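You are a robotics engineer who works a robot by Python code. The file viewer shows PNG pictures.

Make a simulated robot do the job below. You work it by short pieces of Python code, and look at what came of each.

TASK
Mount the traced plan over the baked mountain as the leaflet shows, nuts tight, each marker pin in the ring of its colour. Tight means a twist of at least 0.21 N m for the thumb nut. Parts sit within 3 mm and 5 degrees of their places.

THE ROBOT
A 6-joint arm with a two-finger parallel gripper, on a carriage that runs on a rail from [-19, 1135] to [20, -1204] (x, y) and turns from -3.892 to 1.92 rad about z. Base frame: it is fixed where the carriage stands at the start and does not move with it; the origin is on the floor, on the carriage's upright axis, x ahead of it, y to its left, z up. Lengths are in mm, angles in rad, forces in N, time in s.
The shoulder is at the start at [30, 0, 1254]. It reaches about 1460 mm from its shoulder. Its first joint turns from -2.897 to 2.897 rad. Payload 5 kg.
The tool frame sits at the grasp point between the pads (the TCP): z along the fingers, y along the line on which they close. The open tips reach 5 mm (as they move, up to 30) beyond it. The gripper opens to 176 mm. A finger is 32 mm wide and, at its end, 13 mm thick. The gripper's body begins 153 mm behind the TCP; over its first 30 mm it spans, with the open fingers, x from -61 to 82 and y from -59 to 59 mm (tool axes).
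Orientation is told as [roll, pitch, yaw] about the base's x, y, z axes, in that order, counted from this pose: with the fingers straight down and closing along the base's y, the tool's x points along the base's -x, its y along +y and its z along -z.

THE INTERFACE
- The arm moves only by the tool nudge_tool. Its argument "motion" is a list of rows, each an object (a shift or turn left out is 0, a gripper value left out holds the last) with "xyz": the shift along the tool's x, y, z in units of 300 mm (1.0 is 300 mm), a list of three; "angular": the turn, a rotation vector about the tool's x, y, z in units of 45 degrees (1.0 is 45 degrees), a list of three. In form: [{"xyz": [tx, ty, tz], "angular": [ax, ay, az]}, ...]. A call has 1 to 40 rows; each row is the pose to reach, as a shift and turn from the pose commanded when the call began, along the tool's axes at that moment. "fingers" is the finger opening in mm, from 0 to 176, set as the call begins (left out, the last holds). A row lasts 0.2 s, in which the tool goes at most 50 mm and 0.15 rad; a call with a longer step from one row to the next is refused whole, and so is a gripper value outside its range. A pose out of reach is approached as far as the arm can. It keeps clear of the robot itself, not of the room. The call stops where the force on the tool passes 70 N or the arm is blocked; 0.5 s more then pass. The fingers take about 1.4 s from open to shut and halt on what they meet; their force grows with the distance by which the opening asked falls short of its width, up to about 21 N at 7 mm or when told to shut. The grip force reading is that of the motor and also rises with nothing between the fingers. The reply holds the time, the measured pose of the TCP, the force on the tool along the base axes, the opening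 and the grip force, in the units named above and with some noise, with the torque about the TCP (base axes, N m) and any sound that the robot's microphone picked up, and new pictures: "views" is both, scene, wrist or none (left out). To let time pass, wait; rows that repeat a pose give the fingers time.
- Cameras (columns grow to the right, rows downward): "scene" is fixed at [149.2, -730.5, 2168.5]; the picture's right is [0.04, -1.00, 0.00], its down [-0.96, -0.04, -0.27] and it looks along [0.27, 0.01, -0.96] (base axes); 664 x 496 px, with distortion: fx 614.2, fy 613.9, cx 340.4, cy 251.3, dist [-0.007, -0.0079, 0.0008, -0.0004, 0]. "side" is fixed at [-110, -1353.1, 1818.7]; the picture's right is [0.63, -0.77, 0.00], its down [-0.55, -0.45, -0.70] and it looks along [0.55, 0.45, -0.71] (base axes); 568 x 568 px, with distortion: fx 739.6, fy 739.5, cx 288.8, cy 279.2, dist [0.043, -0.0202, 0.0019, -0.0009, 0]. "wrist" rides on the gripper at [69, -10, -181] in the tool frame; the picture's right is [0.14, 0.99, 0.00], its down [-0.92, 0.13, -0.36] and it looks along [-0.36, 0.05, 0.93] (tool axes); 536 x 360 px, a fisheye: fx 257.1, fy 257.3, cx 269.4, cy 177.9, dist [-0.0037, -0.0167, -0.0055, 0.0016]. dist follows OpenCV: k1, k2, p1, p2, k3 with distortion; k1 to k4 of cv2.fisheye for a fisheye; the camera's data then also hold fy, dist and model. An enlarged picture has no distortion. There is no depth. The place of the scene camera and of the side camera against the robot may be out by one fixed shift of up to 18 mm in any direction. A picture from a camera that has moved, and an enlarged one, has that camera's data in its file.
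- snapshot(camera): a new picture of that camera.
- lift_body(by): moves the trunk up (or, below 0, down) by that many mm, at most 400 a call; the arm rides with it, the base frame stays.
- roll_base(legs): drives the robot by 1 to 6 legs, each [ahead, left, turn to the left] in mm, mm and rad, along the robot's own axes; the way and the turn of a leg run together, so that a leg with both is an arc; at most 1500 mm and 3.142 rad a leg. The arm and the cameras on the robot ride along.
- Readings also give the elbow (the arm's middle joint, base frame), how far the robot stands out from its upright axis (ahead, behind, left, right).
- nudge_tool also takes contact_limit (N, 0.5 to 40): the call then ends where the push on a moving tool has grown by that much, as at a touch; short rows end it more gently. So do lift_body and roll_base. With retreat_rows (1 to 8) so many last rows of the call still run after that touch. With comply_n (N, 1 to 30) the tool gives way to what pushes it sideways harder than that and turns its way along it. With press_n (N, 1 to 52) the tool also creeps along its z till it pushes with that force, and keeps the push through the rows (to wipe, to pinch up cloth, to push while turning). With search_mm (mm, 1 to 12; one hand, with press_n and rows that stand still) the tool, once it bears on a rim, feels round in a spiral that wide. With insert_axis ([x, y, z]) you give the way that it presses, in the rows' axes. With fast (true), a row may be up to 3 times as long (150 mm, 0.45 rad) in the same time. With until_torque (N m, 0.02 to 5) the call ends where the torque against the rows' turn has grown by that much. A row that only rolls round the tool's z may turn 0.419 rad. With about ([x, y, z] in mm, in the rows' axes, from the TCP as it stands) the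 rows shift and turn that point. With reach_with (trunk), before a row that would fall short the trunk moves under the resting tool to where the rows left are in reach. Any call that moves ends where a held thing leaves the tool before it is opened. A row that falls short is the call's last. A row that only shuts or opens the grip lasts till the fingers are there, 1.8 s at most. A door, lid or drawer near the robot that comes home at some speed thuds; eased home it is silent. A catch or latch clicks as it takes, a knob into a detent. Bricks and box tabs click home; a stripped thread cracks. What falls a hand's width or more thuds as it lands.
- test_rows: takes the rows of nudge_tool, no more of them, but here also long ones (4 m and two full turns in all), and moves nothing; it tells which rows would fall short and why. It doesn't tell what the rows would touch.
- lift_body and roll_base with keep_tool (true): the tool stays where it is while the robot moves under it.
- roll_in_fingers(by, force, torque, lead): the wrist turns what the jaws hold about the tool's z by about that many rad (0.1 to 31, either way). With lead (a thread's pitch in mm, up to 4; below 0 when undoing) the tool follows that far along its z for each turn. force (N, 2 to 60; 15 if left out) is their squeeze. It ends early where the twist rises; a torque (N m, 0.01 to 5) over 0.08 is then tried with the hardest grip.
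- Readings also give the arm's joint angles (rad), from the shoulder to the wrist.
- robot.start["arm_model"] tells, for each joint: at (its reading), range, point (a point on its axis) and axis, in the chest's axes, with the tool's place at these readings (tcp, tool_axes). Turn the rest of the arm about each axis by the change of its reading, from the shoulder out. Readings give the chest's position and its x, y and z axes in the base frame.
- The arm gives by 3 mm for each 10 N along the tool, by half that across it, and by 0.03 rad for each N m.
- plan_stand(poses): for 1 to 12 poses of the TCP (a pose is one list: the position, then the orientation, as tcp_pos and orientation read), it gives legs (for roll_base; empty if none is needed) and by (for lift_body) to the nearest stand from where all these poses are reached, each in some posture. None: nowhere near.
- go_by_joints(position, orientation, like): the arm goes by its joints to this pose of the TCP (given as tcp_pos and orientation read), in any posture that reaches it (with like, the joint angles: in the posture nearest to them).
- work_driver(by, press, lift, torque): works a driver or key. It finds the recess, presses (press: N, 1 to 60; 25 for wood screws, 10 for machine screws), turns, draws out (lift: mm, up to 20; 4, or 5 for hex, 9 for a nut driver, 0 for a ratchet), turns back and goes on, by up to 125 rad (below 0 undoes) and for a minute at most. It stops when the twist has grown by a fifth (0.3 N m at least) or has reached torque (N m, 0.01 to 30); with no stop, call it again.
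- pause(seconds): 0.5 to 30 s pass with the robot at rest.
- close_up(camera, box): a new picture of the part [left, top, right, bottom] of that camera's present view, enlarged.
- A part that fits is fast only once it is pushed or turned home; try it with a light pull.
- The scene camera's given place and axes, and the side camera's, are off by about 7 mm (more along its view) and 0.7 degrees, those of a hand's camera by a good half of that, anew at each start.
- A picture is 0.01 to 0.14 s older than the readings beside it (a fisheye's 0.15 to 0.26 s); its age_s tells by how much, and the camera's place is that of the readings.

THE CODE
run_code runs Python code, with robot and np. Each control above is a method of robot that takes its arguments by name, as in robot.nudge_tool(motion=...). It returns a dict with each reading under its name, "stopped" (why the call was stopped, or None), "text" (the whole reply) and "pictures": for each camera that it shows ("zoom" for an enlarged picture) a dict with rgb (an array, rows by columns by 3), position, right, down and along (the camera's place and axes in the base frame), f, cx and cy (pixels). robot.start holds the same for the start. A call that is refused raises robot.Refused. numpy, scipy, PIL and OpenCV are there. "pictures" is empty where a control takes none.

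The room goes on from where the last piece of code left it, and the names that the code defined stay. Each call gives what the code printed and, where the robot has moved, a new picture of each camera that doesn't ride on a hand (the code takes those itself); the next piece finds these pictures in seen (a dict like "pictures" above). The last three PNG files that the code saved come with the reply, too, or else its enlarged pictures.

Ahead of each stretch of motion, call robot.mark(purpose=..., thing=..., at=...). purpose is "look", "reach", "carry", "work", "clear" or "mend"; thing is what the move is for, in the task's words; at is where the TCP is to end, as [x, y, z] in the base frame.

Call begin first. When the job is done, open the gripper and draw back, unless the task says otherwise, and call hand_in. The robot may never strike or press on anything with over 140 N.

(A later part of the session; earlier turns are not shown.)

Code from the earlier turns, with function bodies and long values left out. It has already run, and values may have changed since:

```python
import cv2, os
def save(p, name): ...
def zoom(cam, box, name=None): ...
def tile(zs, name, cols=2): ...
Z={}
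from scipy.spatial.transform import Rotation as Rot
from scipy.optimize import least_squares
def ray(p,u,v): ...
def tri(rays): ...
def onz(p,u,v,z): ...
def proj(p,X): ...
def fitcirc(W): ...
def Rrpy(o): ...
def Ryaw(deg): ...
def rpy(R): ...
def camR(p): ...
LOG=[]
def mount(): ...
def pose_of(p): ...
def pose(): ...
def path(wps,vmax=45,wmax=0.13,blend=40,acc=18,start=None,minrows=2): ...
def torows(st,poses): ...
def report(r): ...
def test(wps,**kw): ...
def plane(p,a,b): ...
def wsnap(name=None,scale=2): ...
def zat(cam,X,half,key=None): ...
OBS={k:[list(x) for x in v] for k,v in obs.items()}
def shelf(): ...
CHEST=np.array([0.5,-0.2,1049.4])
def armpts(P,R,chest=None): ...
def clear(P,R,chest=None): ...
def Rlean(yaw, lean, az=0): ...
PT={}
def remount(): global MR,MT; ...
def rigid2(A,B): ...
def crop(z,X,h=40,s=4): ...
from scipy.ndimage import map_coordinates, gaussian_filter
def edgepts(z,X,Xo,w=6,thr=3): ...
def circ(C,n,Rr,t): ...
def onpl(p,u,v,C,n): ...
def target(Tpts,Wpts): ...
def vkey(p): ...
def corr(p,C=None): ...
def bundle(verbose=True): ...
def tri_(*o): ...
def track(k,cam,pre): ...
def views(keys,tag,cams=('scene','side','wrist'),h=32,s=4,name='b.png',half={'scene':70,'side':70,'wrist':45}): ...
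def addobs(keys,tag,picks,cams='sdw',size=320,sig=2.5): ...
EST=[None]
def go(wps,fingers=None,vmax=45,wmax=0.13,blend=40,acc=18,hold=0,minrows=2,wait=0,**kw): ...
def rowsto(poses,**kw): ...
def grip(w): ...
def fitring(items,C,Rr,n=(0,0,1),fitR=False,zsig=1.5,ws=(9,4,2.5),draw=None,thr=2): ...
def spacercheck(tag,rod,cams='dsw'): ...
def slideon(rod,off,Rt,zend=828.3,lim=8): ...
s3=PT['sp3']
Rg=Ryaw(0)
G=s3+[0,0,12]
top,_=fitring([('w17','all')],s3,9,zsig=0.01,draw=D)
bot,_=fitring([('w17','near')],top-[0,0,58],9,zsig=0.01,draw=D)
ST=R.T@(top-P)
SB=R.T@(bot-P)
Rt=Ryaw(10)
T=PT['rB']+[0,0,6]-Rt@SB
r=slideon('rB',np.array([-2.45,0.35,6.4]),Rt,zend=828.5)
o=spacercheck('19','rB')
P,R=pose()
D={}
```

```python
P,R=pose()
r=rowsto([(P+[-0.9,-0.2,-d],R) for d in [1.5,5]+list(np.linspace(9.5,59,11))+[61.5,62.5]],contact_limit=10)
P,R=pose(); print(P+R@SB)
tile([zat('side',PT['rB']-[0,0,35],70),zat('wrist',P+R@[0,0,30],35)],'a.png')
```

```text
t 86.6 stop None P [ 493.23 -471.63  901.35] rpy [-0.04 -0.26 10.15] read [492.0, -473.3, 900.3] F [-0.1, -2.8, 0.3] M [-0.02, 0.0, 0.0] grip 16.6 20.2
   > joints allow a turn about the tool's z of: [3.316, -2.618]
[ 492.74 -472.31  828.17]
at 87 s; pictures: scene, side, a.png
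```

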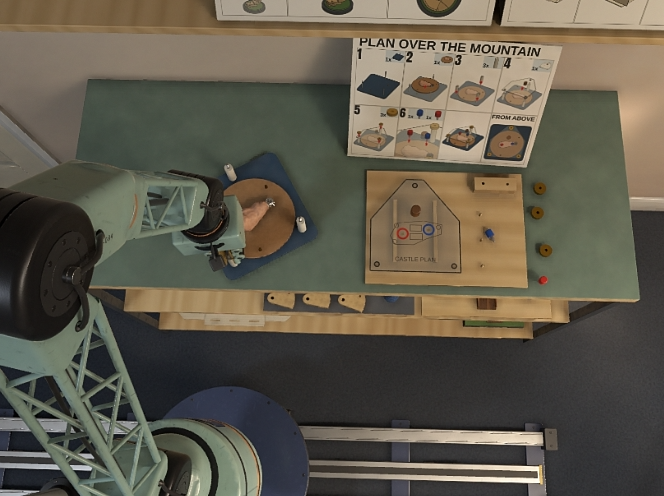

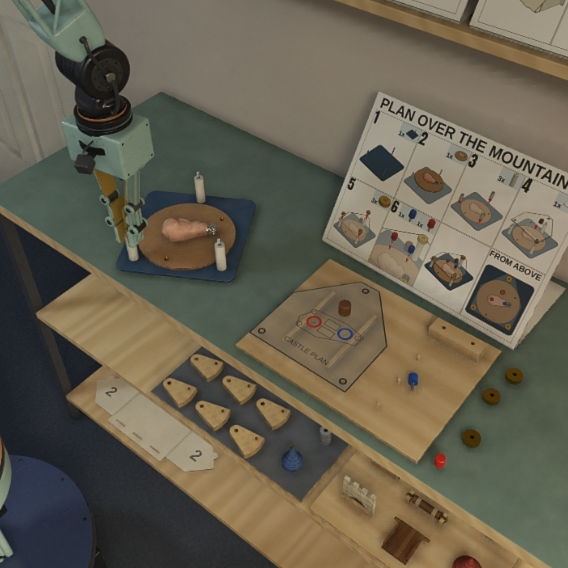

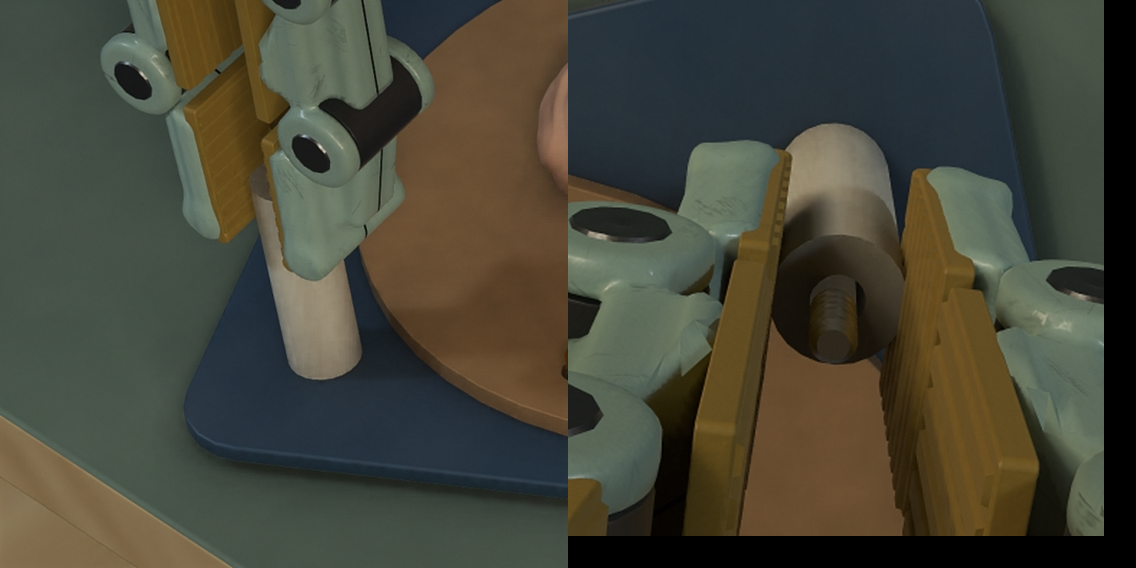

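```python
def pose(fuse=True):
    P,R=pose_of(robot.snapshot(camera='wrist')['pictures']['wrist']); return P,R
def fpose():
    P,R=pose(); l=LOG[-1]
    return (P+l[0])/2, Rot.from_matrix(np.array([R,Rrpy(l[1])])).mean().as_matrix()
def go(wps,fingers=None,vmax=45,wmax=0.13,blend=40,acc=18,hold=0,minrows=2,wait=0,**kw):
    st,ps=path(wps,vmax,wmax,blend,acc,minrows=minrows,start=EST[0] or fpose())
    cl=[clear(p,R) for p,R in ps]
    assert all(c is not None for c in cl), 'out of reach'
    print('rows',len(ps),'min shelf clearance',min(c[0] for c in cl))
    assert min(c[0] for c in cl)>4, 'shelf'
    rows=torows(st,ps); rows=[{'xyz':[0,0,0],'angular':[0,0,0]}]*wait+rows+[rows[-1]]*hold
    if fingers is not None: kw['fingers']=fingers
    r=report(robot.nudge_tool(motion=rows,**kw)); CHEST[:]=r['chest position']
    EST[0]=None if (hold>=2 or r['stopped']) else ps[-1]
    return r
P,R=fpose()
robot.mark(purpose='clear',thing='spacer',at=[P[0],P[1],952])
r=go([([P[0],P[1],952],Rt)],fingers=44,vmax=28,acc=14,wait=1)
kn=PT['knob']; Rg=Ryaw(-80); G=np.array([kn[0],kn[1],878.5])
robot.mark(purpose='reach',thing='traced plan',at=G.tolist())
r=go([([520,-560,965],Ryaw(-10)),([605,-825,950],Ryaw(-74)),(G+[0,0,36],Rg)],vmax=42,wmax=0.14,acc=12,blend=30,hold=3)
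zat('wrist',kn-[0,0,10],45,'w20'); zat('side',kn,70,'d20'); D={}
for k in ('w20','d20'): fitring([(k,'near')],[kn[0],kn[1],844.9],11,fitR=True,zsig=0.01,draw=D)
tile(list(D.values()),'a.png')
views(['rA','rB','rC'],'20',cams=('scene','side'),h=40)
```

```text
rows 4 min shelf clearance 192.5
t 88.5 stop None P [ 491.48 -470.35  950.72] rpy [-0.05  0.18  9.58] read [491.8, -472.2, 951.2] F [-0.1, 0.3, 0.7] M [0.0, 0.01, 0.01] grip 43.6 0.1
   > joints allow a turn about the tool's z of: [3.316, -2.618]
rows 16 min shelf clearance 80.7
t 92.4 stop None P [ 619.5  -874.97  913.57] rpy [ -0.13  -0.13 -80.12] read [620.2, -873.4, 912.8] F [-0.4, -0.6, -0.2] M [0.01, -0.02, -0.03] grip 43.6 0.1
   > mean force: [0.16, -0.25, 0.02]
   > joints allow a turn about the tool's z of: [2.269, -3.665]
ring [ 623.43 -873.7   844.9    10.87] n 35 med 0.045
ring [ 621.76 -873.48  844.9    10.87] n 35 med 0.043
at 92 s; pictures: scene, side, a.png, b.png
```

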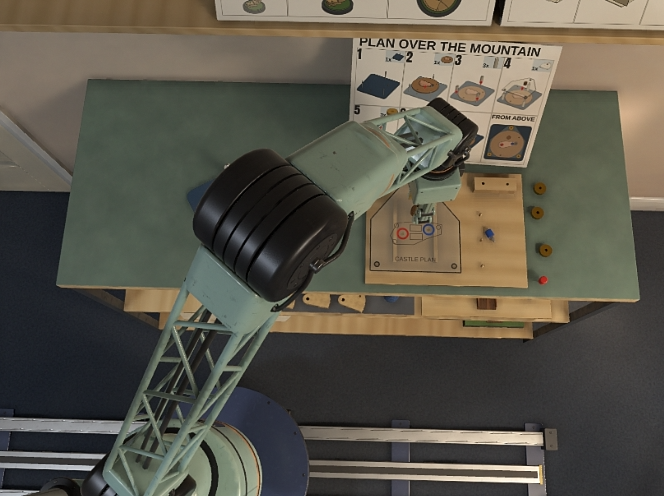

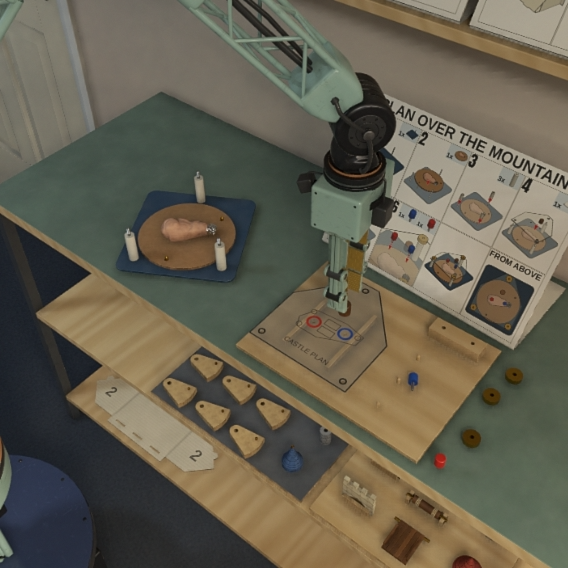

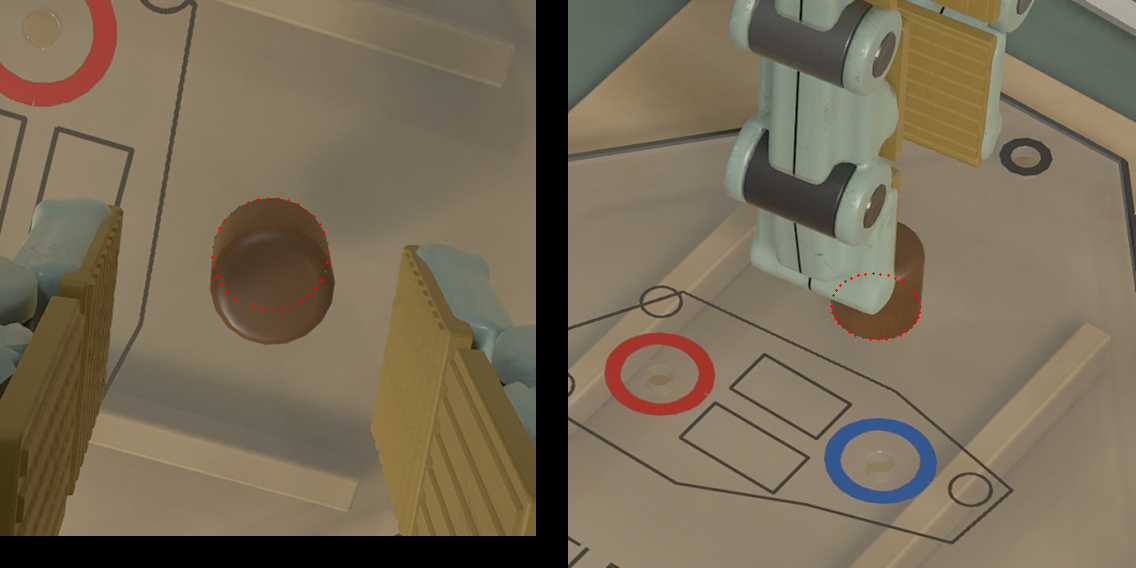

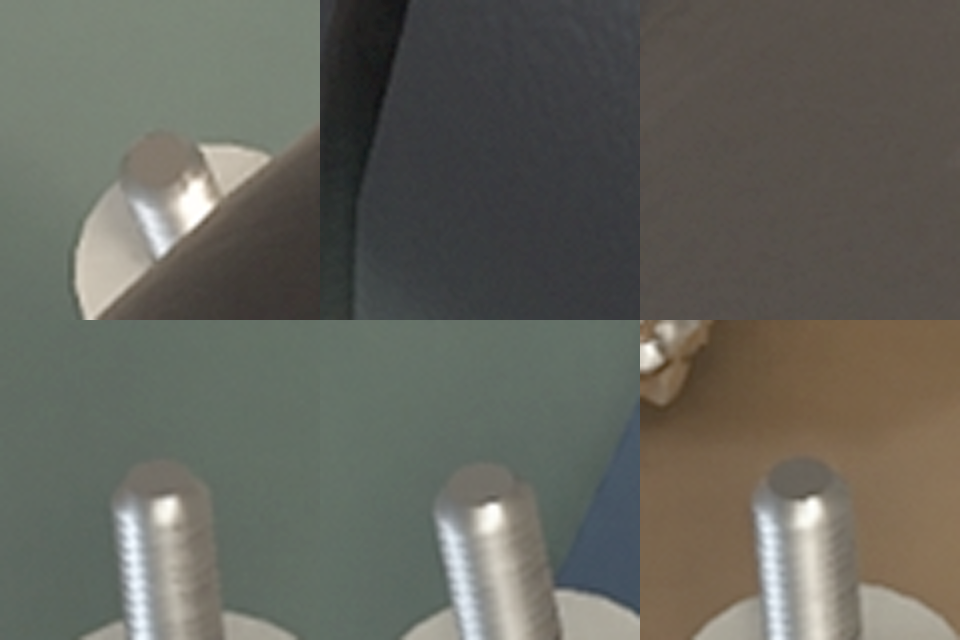

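```python
addobs(['rA','rB','rC'],'20',[[(160,160),None,None],[(160,479),(481,484),(801,478)]],cams='sd')
OBS['rA']=[o for o in OBS['rA'] if not o[0].startswith('w10')]
bundle(['rA','rB','rC'])
P,R=pose(); EST[0]=(P-[1.2,-0.2,0.4],R)
r=go([(G+[0,0,22],Rg),(G,Rg)],fingers=36,vmax=14,acc=6,blend=8)
r=grip(0); EST[0]=None
Z['w21']=wsnap('b.png'); P,R=pose()
tile([zat('wrist',kn-[0,0,10],45,'w21_k'),zat('side',kn,70,'d21')],'a.png')
```

```text
wrist [-0.48 -0.32 -9.39 -6.79  3.95  3.72] +- [0.4  0.63 1.14 1.79 1.47 1.19]
last views [array([ 0.41,  0.25,  0.13, -0.58,  0.91, -0.02]), array([ 0.66, -0.21,  0.32,  0.48,  1.67, -0.73]), array([-0.01,  0.15, -0.21, -0.3 ,  1.25, -0.67])]
rB [ 491.16 -473.1   903.05] sd [0.33 0.39 1.18] res [0.12 0.12 0.03]
rC [ 577.79 -619.44  903.06] sd [0.36 0.37 1.18] res [0.11 0.03 0.05 0.11]
rA [ 696.09 -450.32  903.05] sd [0.34 0.35 1.18] res [0.04 0.08 0.06]
rows 5 min shelf clearance 87.4
t 93.7 stop None P [ 621.82 -873.85  879.21] rpy [ -0.16  -0.08 -80.18] read [622.1, -873.9, 878.5] F [0.7, 0.1, -0.1] M [-0.01, 0.02, -0.03] grip 36.2 0.0
   > joints allow a turn about the tool's z of: [2.269, -3.665]
t 94.5 stop None P [ 621.77 -873.9   879.12] rpy [ -0.18  -0.09 -80.18] read [622.1, -873.8, 878.4] F [0.3, -0.3, 0.2] M [-0.01, 0.04, 0.02] grip 21.0 20.8
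   > mean force: [0.15, -0.15, 0.12]
   > joints allow a turn about the tool's z of: [2.269, -3.665]
at 95 s; pictures: scene, side, b.png, a.png
```

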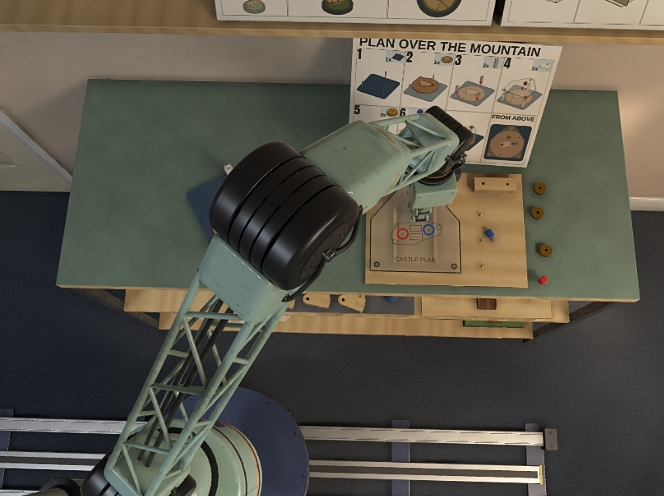

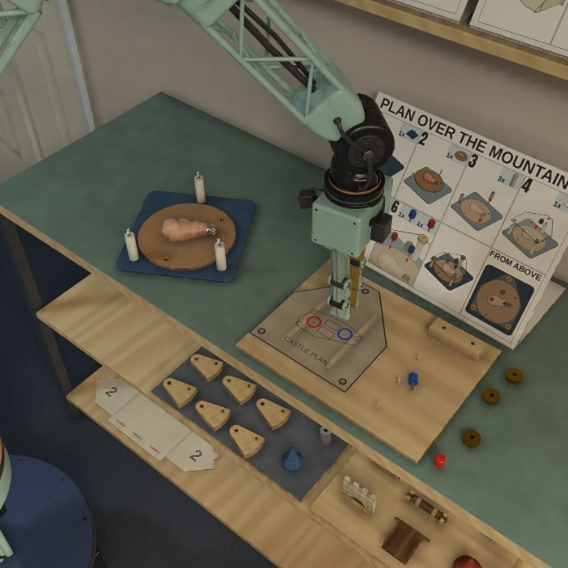

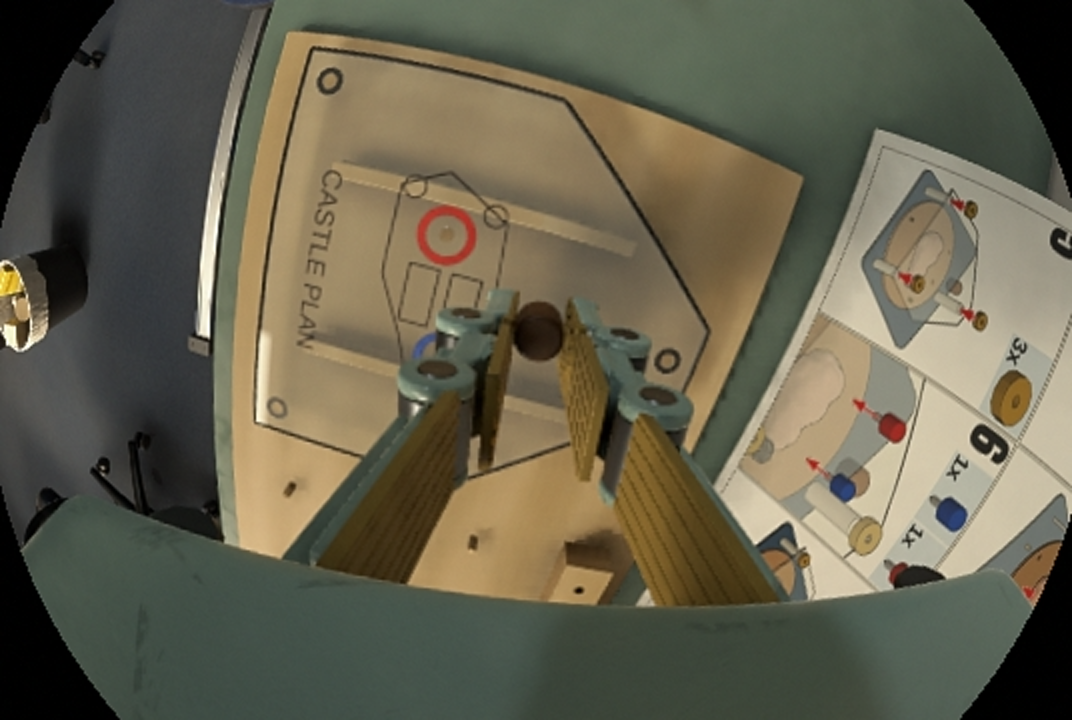

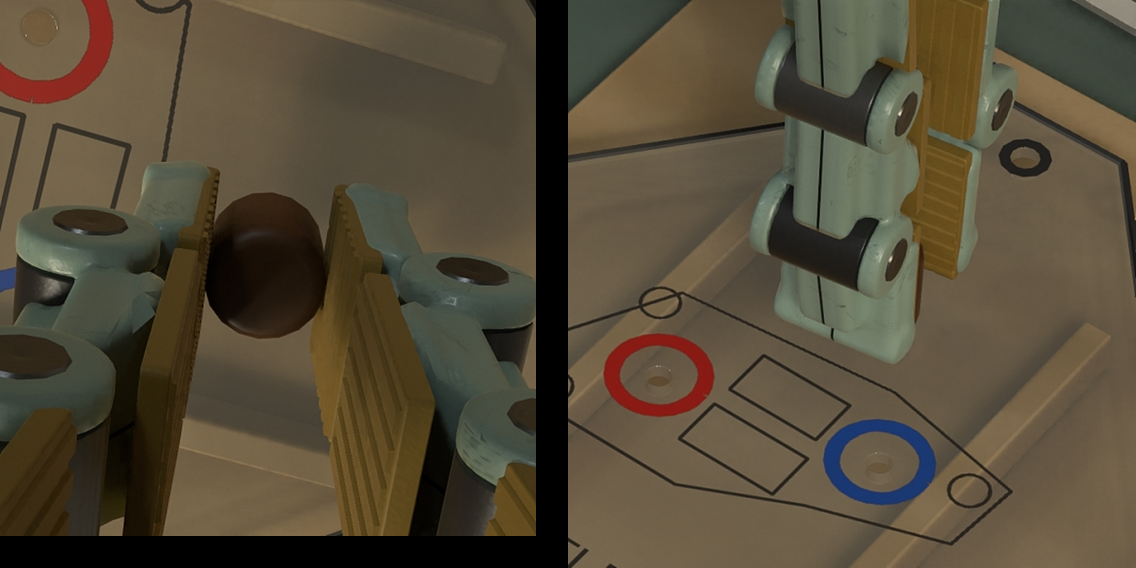

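```python
PK=['pA','pB','pC','pred','pblue']
PL={k:R.T@(PT[k]-P) for k in PK}
xy,yw=target([PL['pA'],PL['pB'],PL['pC']],[PT['rA'],PT['rB'],PT['rC']]); print(xy,yw)
robot.mark(purpose='carry',thing='traced plan',at=[xy[0],xy[1],924])
r=go([(P+[0,0,35],Rg),([624,-790,968],Ryaw(-73))],vmax=24,acc=6,blend=20,hold=2)
def ringobs(cam,X,k,D=None,n=(0,0,1)):
    z=zat(cam,X,30 if cam=='wrist' else 70); key='tmp_%s_%s'%(cam,k); Z[key]=z
    Rr=6.6 if k in ('pA','pB','pC') else 13.0; Ri=3.9 if Rr<7 else 9.3
    # coarse search for the dark / coloured annulus
    g=np.asarray(z['rgb']).astype(float); c=corr(z); t=np.linspace(0,2*np.pi,24,endpoint=False)
    rm=proj(c,circ(X,n,(Rr+Ri)/2,t)); ro=proj(c,circ(X,n,Rr+1.3,t)); sc=np.linalg.norm(ro[0]-ro[12])/(2*Rr+2.6); best=(-1e9,)
    for du in np.arange(-6,6.1,0.5)*sc:
        for dv in np.arange(-6,6.1,0.5)*sc:
            a=map_coordinates(g[...,1],[rm[:,1]+dv,rm[:,0]+du],order=1); b=map_coordinates(g[...,1],[ro[:,1]+dv,ro[:,0]+du],order=1)
            s=np.percentile(b-a,25)+0.3*np.mean(b-a)
            if s>best[0]: best=(s,du,dv)
    u,v=proj(c,X)[0]; X1=onz(c,u+best[1],v+best[2],X[2])
    import io,contextlib
    with contextlib.redirect_stdout(io.StringIO()): C,rr=fitring([(key,'all')],X1,Rr,n=n,fitR=True,zsig=0.01,ws=(3,2),draw=D,thr=1)
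    if D is not None:
        u,v=np.round(proj(c,C)[0]).astype(int); h=150 if cam=='wrist' else 75
        D[key]=cv2.resize(np.pad(D[key],((h,h),(h,h),(0,0)))[v:v+2*h,u:u+2*h],(300,300))
    d=C-c['position']; return c['position'],d/np.linalg.norm(d),best[0],rr
def fitplan(obsl,Pm):
    """rigid fit of the points Pm (dict) to rays"""
    c0=np.mean([Pm[k] for k in ('pA','pB','pC')],0)
    def tr(x,k): return Rot.from_rotvec(x[3:]/100).apply(Pm[k]-c0)+c0+x[:3]
    s=least_squares(lambda x:np.concatenate([np.cross(tr(x,k)-o,d) for k,o,d in obsl]+[x*0.005]),np.zeros(6),loss='soft_l1',f_scale=0.3)
    print('fit res',np.linalg.norm(s.fun[:-6].reshape(-1,3),axis=1)); return {k:tr(s.x,k) for k in Pm}
P,R=pose(); Pm={k:P+R@PL[k] for k in PK}; D={}; ol=[]
for cam in ('wrist','side'):
    for k in PK:
        o,d,sc,rr=ringobs(cam,Pm[k],k,D); print(cam,k,round(sc,1),round(rr,2))
        if sc>8: ol.append((k,o,d))
F=fitplan(ol,Pm)
for k in PK: print(k,F[k]-Pm[k],F[k])
tile(list(D.values()),'a.png',5)
```

```text
[ 640.15 -484.16] -50.53344177840493
rows 10 min shelf clearance 57.1
t 97.0 stop None P [ 624.52 -789.58  970.09] rpy [  0.16  -0.02 -72.76] read [625.1, -788.9, 968.1] F [-0.6, -0.6, -2.5] M [0.02, -0.06, 0.0] grip 21.0 20.7
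   > mean force: [-0.28, 0.21, -1.52]
   > joints allow a turn about the tool's z of: [2.269, -3.665]
wrist pA 59.6 6.63
wrist pB 40.6 6.61
wrist pC 59.0 6.61
wrist pred 83.6 13.47
wrist pblue 41.1 12.67
side pA 67.6 6.61
side pB 55.6 6.62
side pC 88.6 6.6
side pred 71.9 13.44
side pblue 39.2 13.48
fit res [0.61 0.45 0.61 0.65 1.44 0.28 0.17 0.26 0.2  0.19]
pA [-0.52  0.19 -0.35] [ 688.6  -779.28  935.73]
pB [-0.5   0.26 -0.75] [ 490.35 -722.71  934.48]
pC [-0.56  0.25 -0.4 ] [ 515.25 -890.9   934.44]
pred [-0.52  0.23 -0.55] [ 569.84 -768.54  934.98]
pblue [-0.54  0.22 -0.41] [ 589.18 -824.26  935.05]
at 97 s; pictures: scene, side, a.png
```

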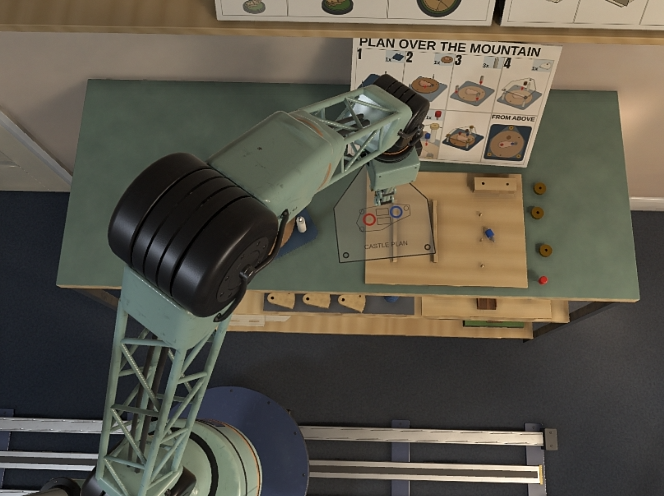

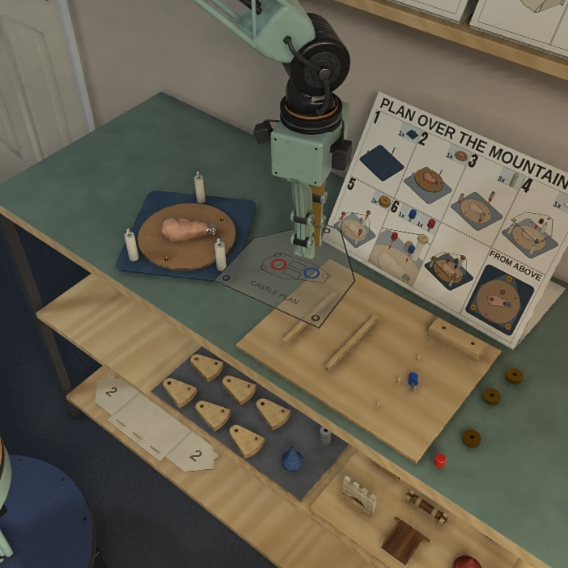

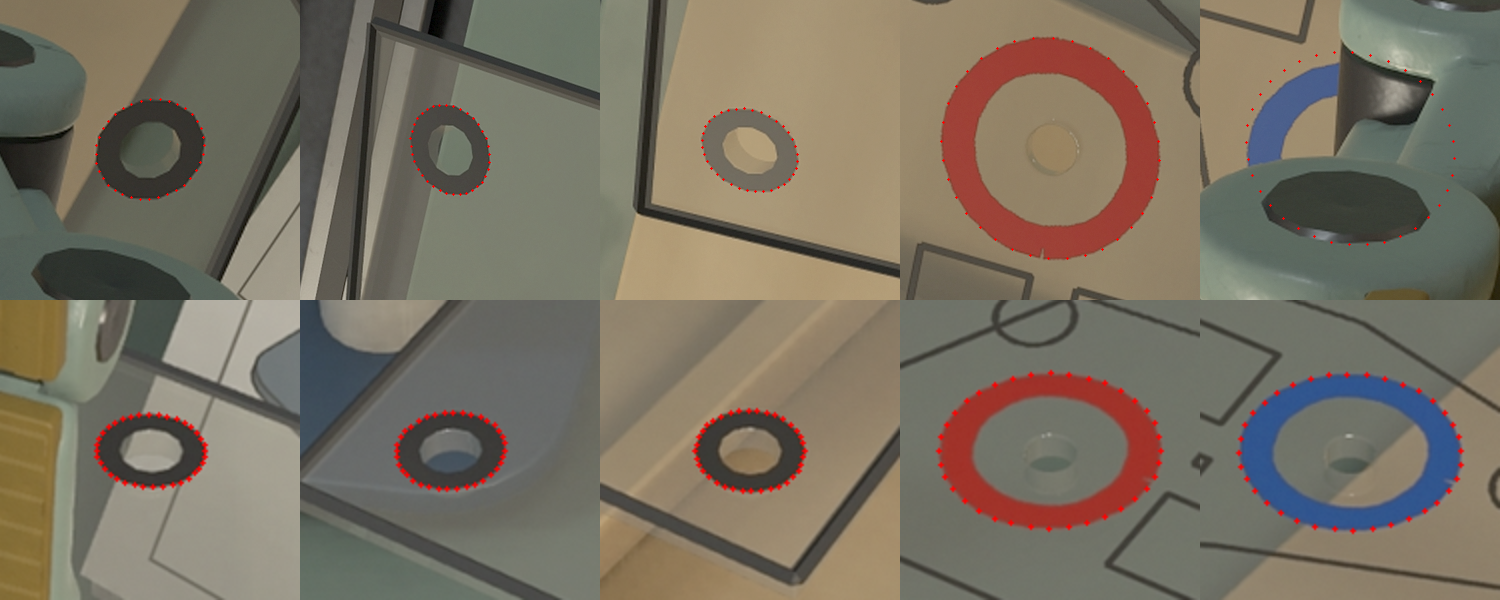

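```python
def kabsch(A,B):
    A=np.array(A);B=np.array(B); ca,cb=A.mean(0),B.mean(0); Rm=Rot.align_vectors(B-cb,A-ca)[0].as_matrix(); return Rm,cb-Rm@ca
def planpose(F,P,R,ztop):
    Rm,t=kabsch([F[k] for k in ('pA','pB','pC')],[np.r_[PT[k][:2],ztop] for k in ('rA','rB','rC')]); return Rm@P+t,Rm@R
P,R=fpose(); T,Rt=planpose(F,P,R,913.5); print(T,np.degrees(rpy(Rt)))
r=go([(T+[-1,-15,20],Rt),(T+[0,0,9],Rt),(T,Rt)],vmax=34,acc=7,blend=18,hold=3)
def planlook(name='a.png'):
    P,R=pose(); Pm={k:P+R@PL[k] for k in PK}; D={}; ol={}
    for cam in ('wrist','side','scene'):
        ol[cam]=[]
        for k in PK:
            o,d,sc,rr=ringobs(cam,Pm[k],k,D); good=sc>25 and min(abs(rr-6.61),abs(rr-13.46))<0.12; print(cam,k,round(sc,1),round(rr,2),good)
            if good: ol[cam].append((k,o,d))
    tile(list(D.values()),name,5); return Pm,ol
Pm,ol=planlook()
F=fitplan(ol['side']+ol['scene'],Pm)
for k in 'ABC': print(k,F['p'+k]-PT['r'+k],Pm['p'+k]-PT['r'+k])
```

```text
[ 640.97 -483.65  947.3 ] [ -0.19   0.   -50.55]
rows 15 min shelf clearance 45.7
t 100.7 stop None P [ 641.48 -484.59  947.89] rpy [ -0.18   0.18 -50.61] read [642.7, -483.9, 948.2] F [0.6, 0.5, -0.8] M [0.01, -0.05, -0.03] grip 21.0 20.5
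   > mean force: [0.33, 0.24, -2.34]
   > joints allow a turn about the tool's z of: [2.269, -3.665]
wrist pA 68.4 6.62 True
wrist pB 57.7 6.61 True
wrist pC 49.0 6.62 True
wrist pred 62.9 13.47 True
wrist pblue 24.1 12.6 False
side pA 10.6 6.36 False
side pB 63.0 6.6 True
side pC 57.2 6.61 True
side pred 53.0 13.45 True
side pblue 21.2 13.45 False
scene pA 4.0 6.77 False
scene pB 57.9 6.62 True
scene pC 55.8 6.62 True
scene pred 61.4 13.47 True
scene pblue 24.5 13.47 False
fit res [0.04 0.01 0.03 0.1  0.15 0.08]
A [ 0.15  0.13 10.32] [ 1.18 -0.58 10.42]
B [ 0.15  0.45 10.23] [ 1.16 -0.2  10.98]
C [0.08 0.44 9.55] [ 1.05 -0.23 10.13]
at 101 s; pictures: scene, side, a.png
```

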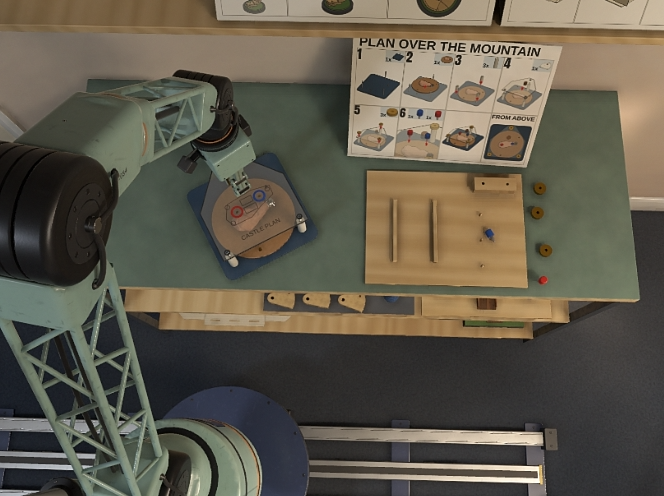

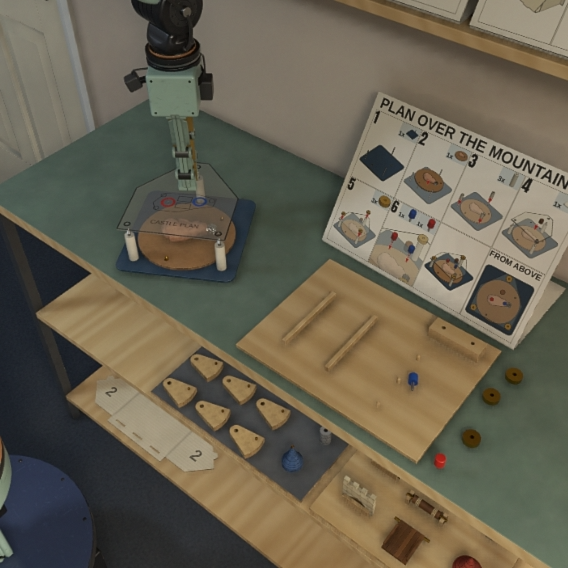

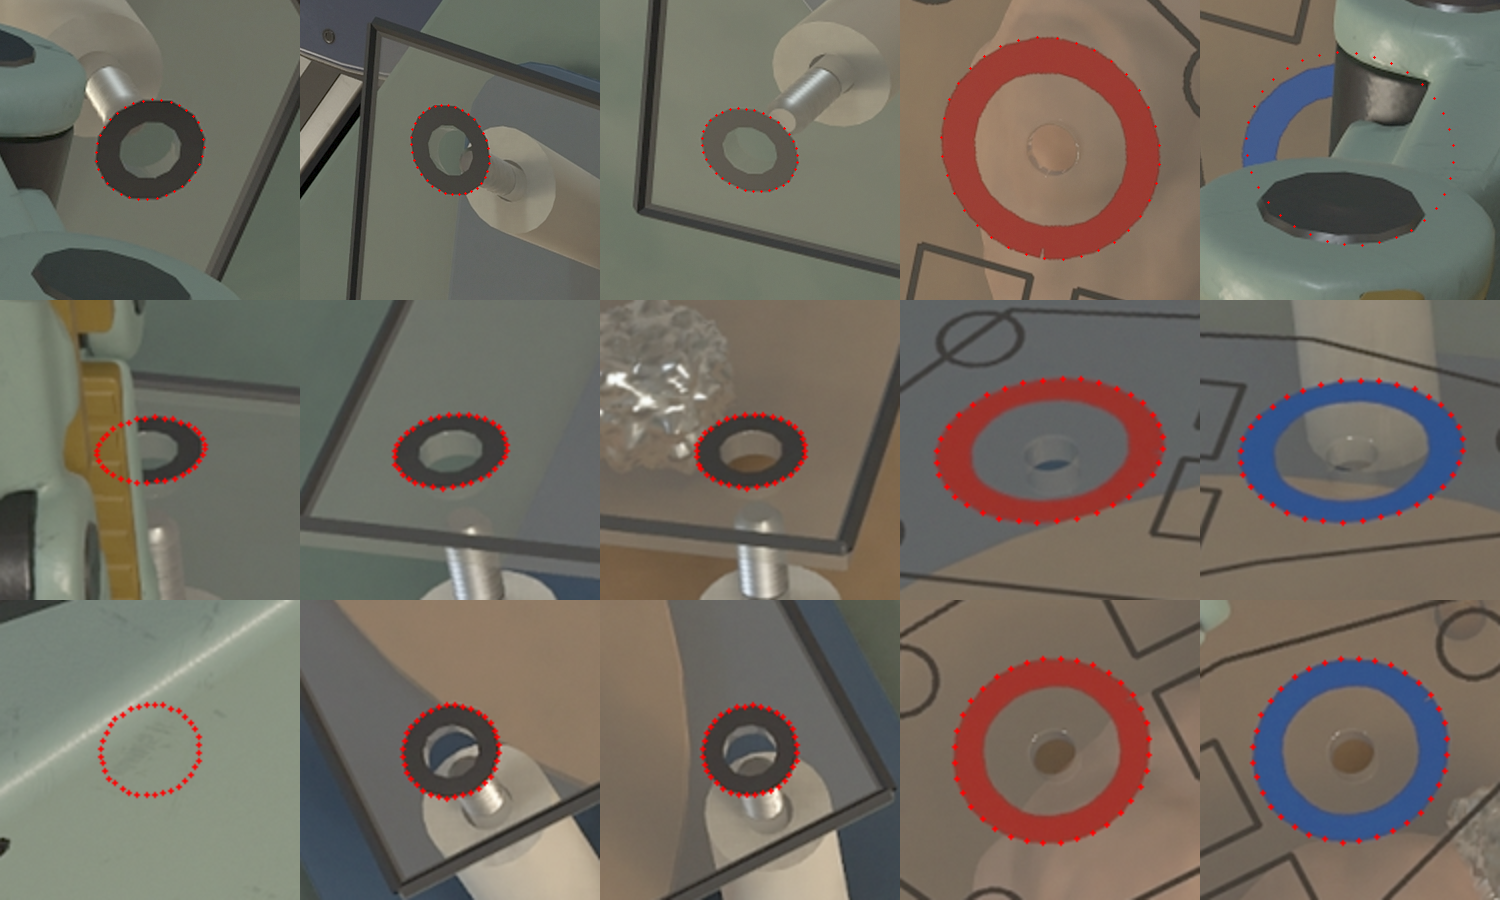

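```python
def shift(ds,**kw):
    P,R=fpose(); EST[0]=(P,R); return rowsto([(P+np.array(d,float),R) for d in ds],**kw)
r=shift([[-0.1,-0.3,-d] for d in (2,4.5,7,9.5,12,15,18,20.5,22.5,24,25)],contact_limit=10)
Pm,ol=planlook()
F=fitplan(ol['side']+ol['scene'],Pm)
for k in 'ABC': print(k,F['p'+k]-PT['r'+k],F['p'+k])
```

```text
t 103.8 stop stopped in row 11: the force on the tool changed by as much as was asked; the commanded pose now lies on the row's line, as far along as the tool got P [ 642.31 -484.35  926.51] rpy [ -0.17   0.16 -50.52] read [641.5, -483.4, 924.7] F [0.7, -0.5, 0.9] M [-0.13, -0.03, -0.04] grip 21.0 20.5
   > joints allow a turn about the tool's z of: [2.269, -3.665]
   > stopped in row 11: the force on the tool changed by as much as was asked; the commanded pose now lies on the row's line, as far along as the tool got
wrist pA 66.8 6.51 True
wrist pB 70.9 6.6 True
wrist pC 41.7 6.63 True
wrist pred 69.2 13.46 True
wrist pblue 21.3 12.68 False
side pA 6.5 6.85 False
side pB 57.0 6.6 True
side pC 60.1 6.53 True
side pred 67.9 13.44 True
side pblue 30.2 13.44 True
scene pA 3.1 6.6 False
scene pB 78.4 6.62 True
scene pC 76.1 6.63 True
scene pred 61.4 13.45 True
scene pblue 28.8 13.45 True
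fit res [0.03 0.03 0.03 0.02 0.11 0.09 0.02 0.07]
A [ -0.11  -0.46 -11.56] [ 695.99 -450.78  891.48]
B [ -0.12  -0.13 -12.3 ] [ 491.05 -473.24  890.75]
C [ -0.19  -0.14 -12.39] [ 577.6  -619.59  890.67]
at 104 s; pictures: scene, side, a.png
```

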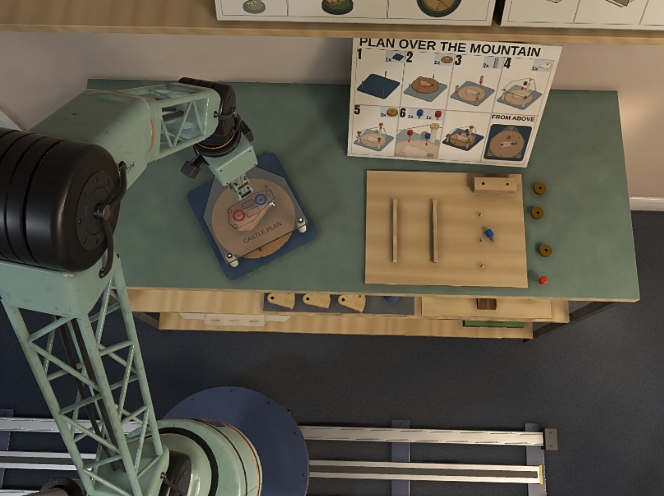

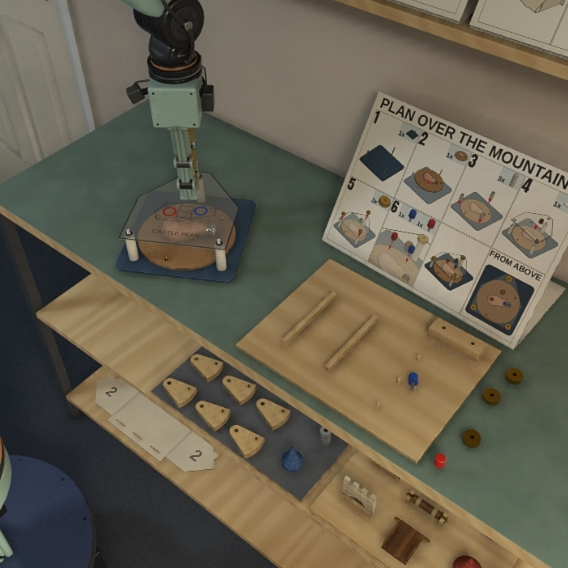

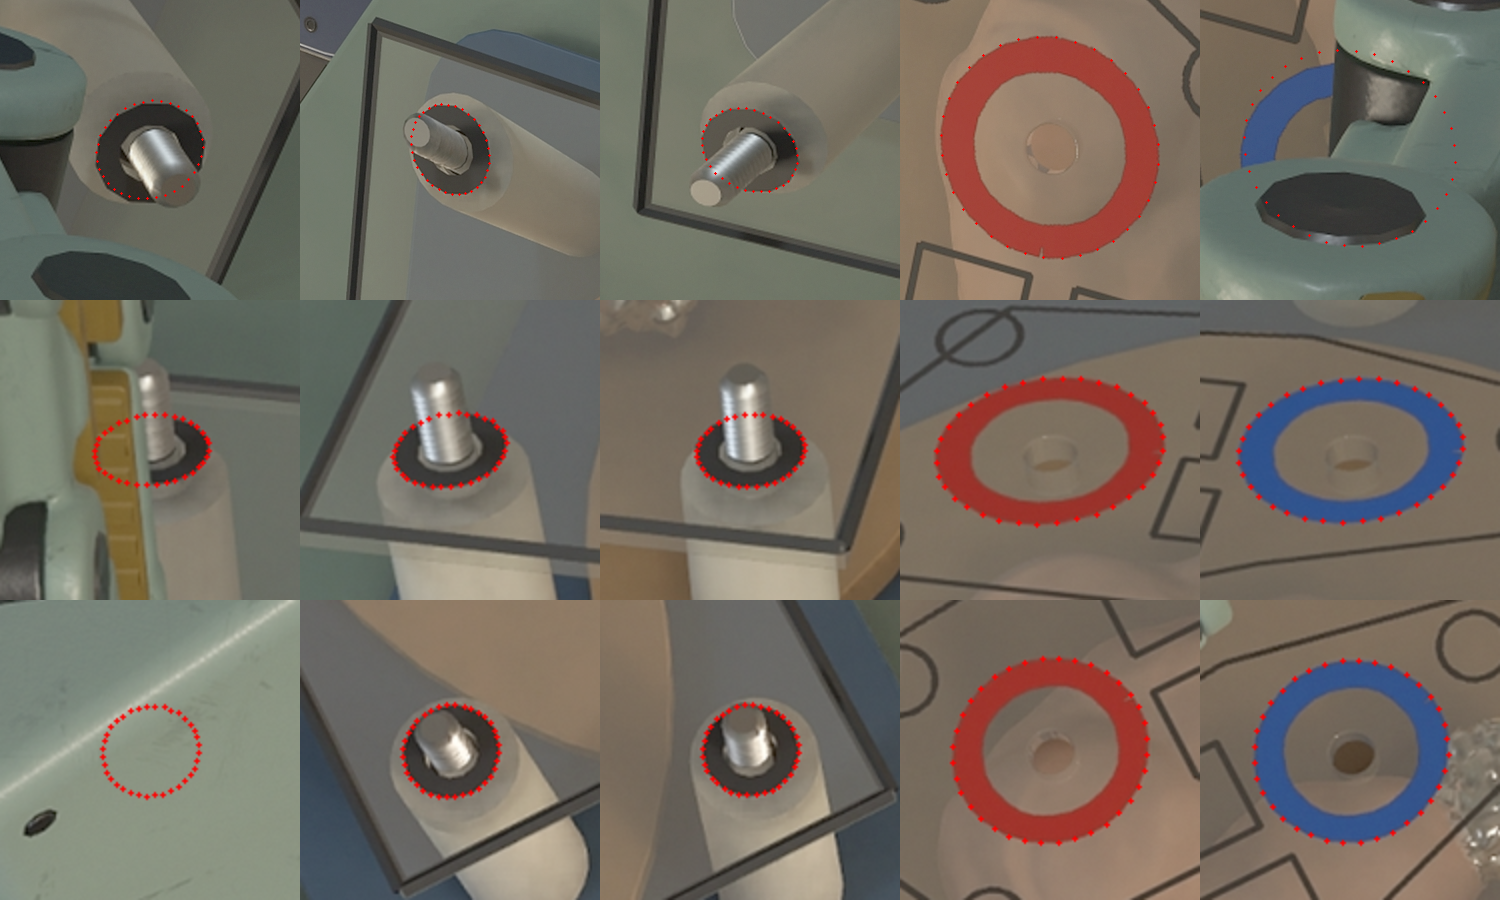

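```python
def nutfit(key,C,part='far',D=None):
    z=Z[key]; c=corr(z); t=np.linspace(0,2*np.pi,180,endpoint=False); X=circ(C,[0,0,1],14.8,t)
    v=(c['position']-C)[:2]; v/=np.linalg.norm(v); m=((X-C)[:,:2]@v<0) if part=='far' else np.ones(len(t),bool)
    sc=z['f']/np.linalg.norm(c['position']-C)
    W=np.array([onz(c,*q,C[2]) for i,q in edgepts(z,X[m],C+(X[m]-C)*1.01,1.3*sc,1.5)])
    def fr(x):
        d=W[:,:2]-x[:2]; a=(np.arctan2(d[:,1],d[:,0])-x[2]+np.pi/12)%(np.pi/6)-np.pi/12
        return np.r_[np.linalg.norm(d,axis=1)*np.cos(a)-x[3],(x[:2]-C[:2])*0.3]
    s=min([least_squares(fr,[C[0],C[1],a,14.5],loss='soft_l1',f_scale=0.1) for a in np.radians([0,8,15,22])],key=lambda s:s.cost)
    print(key,'centre',s.x[:2],'flat normal',round(np.degrees(s.x[2])%30,1),'apothem',round(s.x[3],2),'med',round(float(np.median(abs(s.fun))),3)); return np.degrees(s.x[2])%30
FL={}
for k in ('nut1','nut2','nut3'):
    zat('scene',PT[k],70,'s22'+k); fitring([('s22'+k,'all')],PT[k],3.2,fitR=True,zsig=0.01,ws=(4,2)); FL[k]=nutfit('s22'+k,PT[k])
tile([Z['s22nut2'],Z['s22nut3']],'b.png')
```

```text
ring [  697.94 -1162.15   833.72     3.3 ] n 72 med 0.002
s22nut1 centre [  697.93 -1162.08] flat normal 2.6 apothem 13.53 med 0.026
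ring [  637.76 -1153.82   833.71     3.31] n 72 med 0.003
s22nut2 centre [  637.76 -1153.76] flat normal 2.8 apothem 13.54 med 0.023
ring [  549.17 -1168.46   833.72     3.3 ] n 72 med 0.007
s22nut3 centre [  549.12 -1168.47] flat normal 6.8 apothem 13.93 med 0.049
at 104 s; pictures: b.png
```

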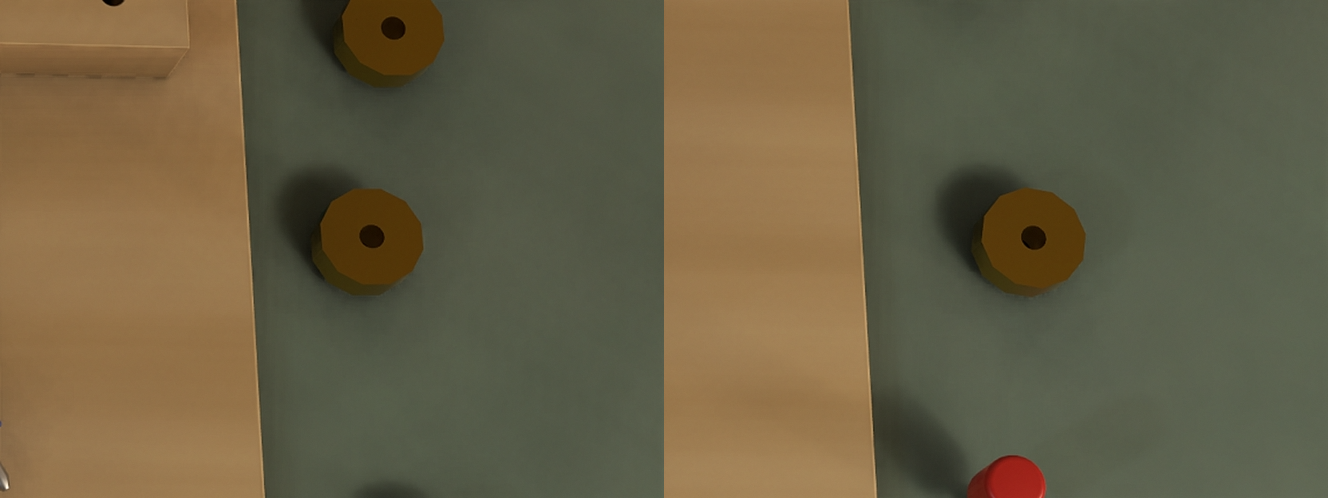

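```python
def nutfit(key,C,part='far'):
    z=Z[key]; c=corr(z); t=np.linspace(0,2*np.pi,180,endpoint=False); X=circ(C,[0,0,1],13.8,t)
    v=(c['position']-C)[:2]; v/=np.linalg.norm(v); m=((X-C)[:,:2]@v<0) if part=='far' else np.ones(len(t),bool)
    sc=z['f']/np.linalg.norm(c['position']-C)
    W=np.array([onz(c,*q,C[2]) for i,q in edgepts(z,X[m],C+(X[m]-C)*1.01,1.2*sc,1.5)])
    def fr(x):
        d=W[:,:2]-x[:2]; a=(np.arctan2(d[:,1],d[:,0])-x[2]+np.pi/12)%(np.pi/6)-np.pi/12
        return np.r_[np.linalg.norm(d,axis=1)*np.cos(a)-x[3],(x[:2]-C[:2])*0.3]
    s=min([least_squares(fr,[C[0],C[1],a,13.5],loss='soft_l1',f_scale=0.1) for a in np.radians([0,8,15,22])],key=lambda s:s.cost)
    print(key,'centre',s.x[:2],'flat normal',round(np.degrees(s.x[2])%30,1),'apothem',round(s.x[3],2),'med',round(float(np.median(abs(s.fun))),3)); return np.degrees(s.x[2])%30
for k in ('nut1','nut2','nut3'): FL[k]=nutfit('s22'+k,PT[k])
P,R=fpose()
robot.mark(purpose='clear',thing='traced plan',at=[P[0],P[1],962])
r=go([([P[0]-2,P[1],962],Rt)],fingers=42,vmax=24,acc=12,wait=1)
N=PT['nut2']; Rg=Ryaw(90+FL['nut2']); G=np.array([N[0],N[1],853.0])
robot.mark(purpose='reach',thing='thumb nut',at=G.tolist())
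r=go([([630,-640,965],Ryaw(-15)),(G+[-2,30,58],Ryaw(88)),(G+[0,0,30],Rg)],vmax=44,wmax=0.148,acc=12,blend=30,hold=3)
def nutlook(N,tag):
    zat('wrist',N,40,'w'+tag); zat('side',N+[0,0,15],70,'d'+tag); D={}
    C,_=fitring([('w'+tag,'all')],N,3.3,zsig=0.01,ws=(10,5,2),draw=D); C2,_=fitring([('d'+tag,'all')],N,3.3,zsig=0.01,ws=(4,2),draw=D)
    P,R=pose(); print('wrist-side',C-C2,'in tool',R.T@(C-P)); tile(list(D.values()),'a.png'); return C
C=nutlook(N,'23')
```

```text
s22nut1 centre [  697.91 -1162.09] flat normal 2.7 apothem 13.56 med 0.022
s22nut2 centre [  637.77 -1153.79] flat normal 2.7 apothem 13.53 med 0.021
s22nut3 centre [  549.16 -1168.42] flat normal 21.6 apothem 13.56 med 0.02
rows 4 min shelf clearance 47.6
t 105.7 stop None P [ 639.14 -483.76  961.51] rpy [ -0.12   0.25 -50.67] read [638.6, -484.7, 961.9] F [-0.4, 0.0, -0.6] M [0.02, 0.08, 0.03] grip 41.8 0.0
   > joints allow a turn about the tool's z of: [2.269, -3.665]
rows 21 min shelf clearance 47.7
t 110.5 stop None P [  633.66 -1154.96   884.48] rpy [-0.21 -0.23 92.66] read [635.2, -1155.4, 883.6] F [0.5, -0.4, -0.5] M [-0.03, 0.0, 0.0] grip 41.8 0.0
   > mean force: [0.13, -0.13, -0.13]
   > joints allow a turn about the tool's z of: [5.411, -0.349]
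ring [  636.52 -1155.6    833.72     3.3 ] n 72 med 0.032
ring [  637.33 -1154.08   833.71     3.3 ] n 20 med 0.098
wrist-side [-0.82 -1.52  0.  ] in tool [ 0.98 -2.63 50.77]
at 111 s; pictures: scene, side, a.png
```

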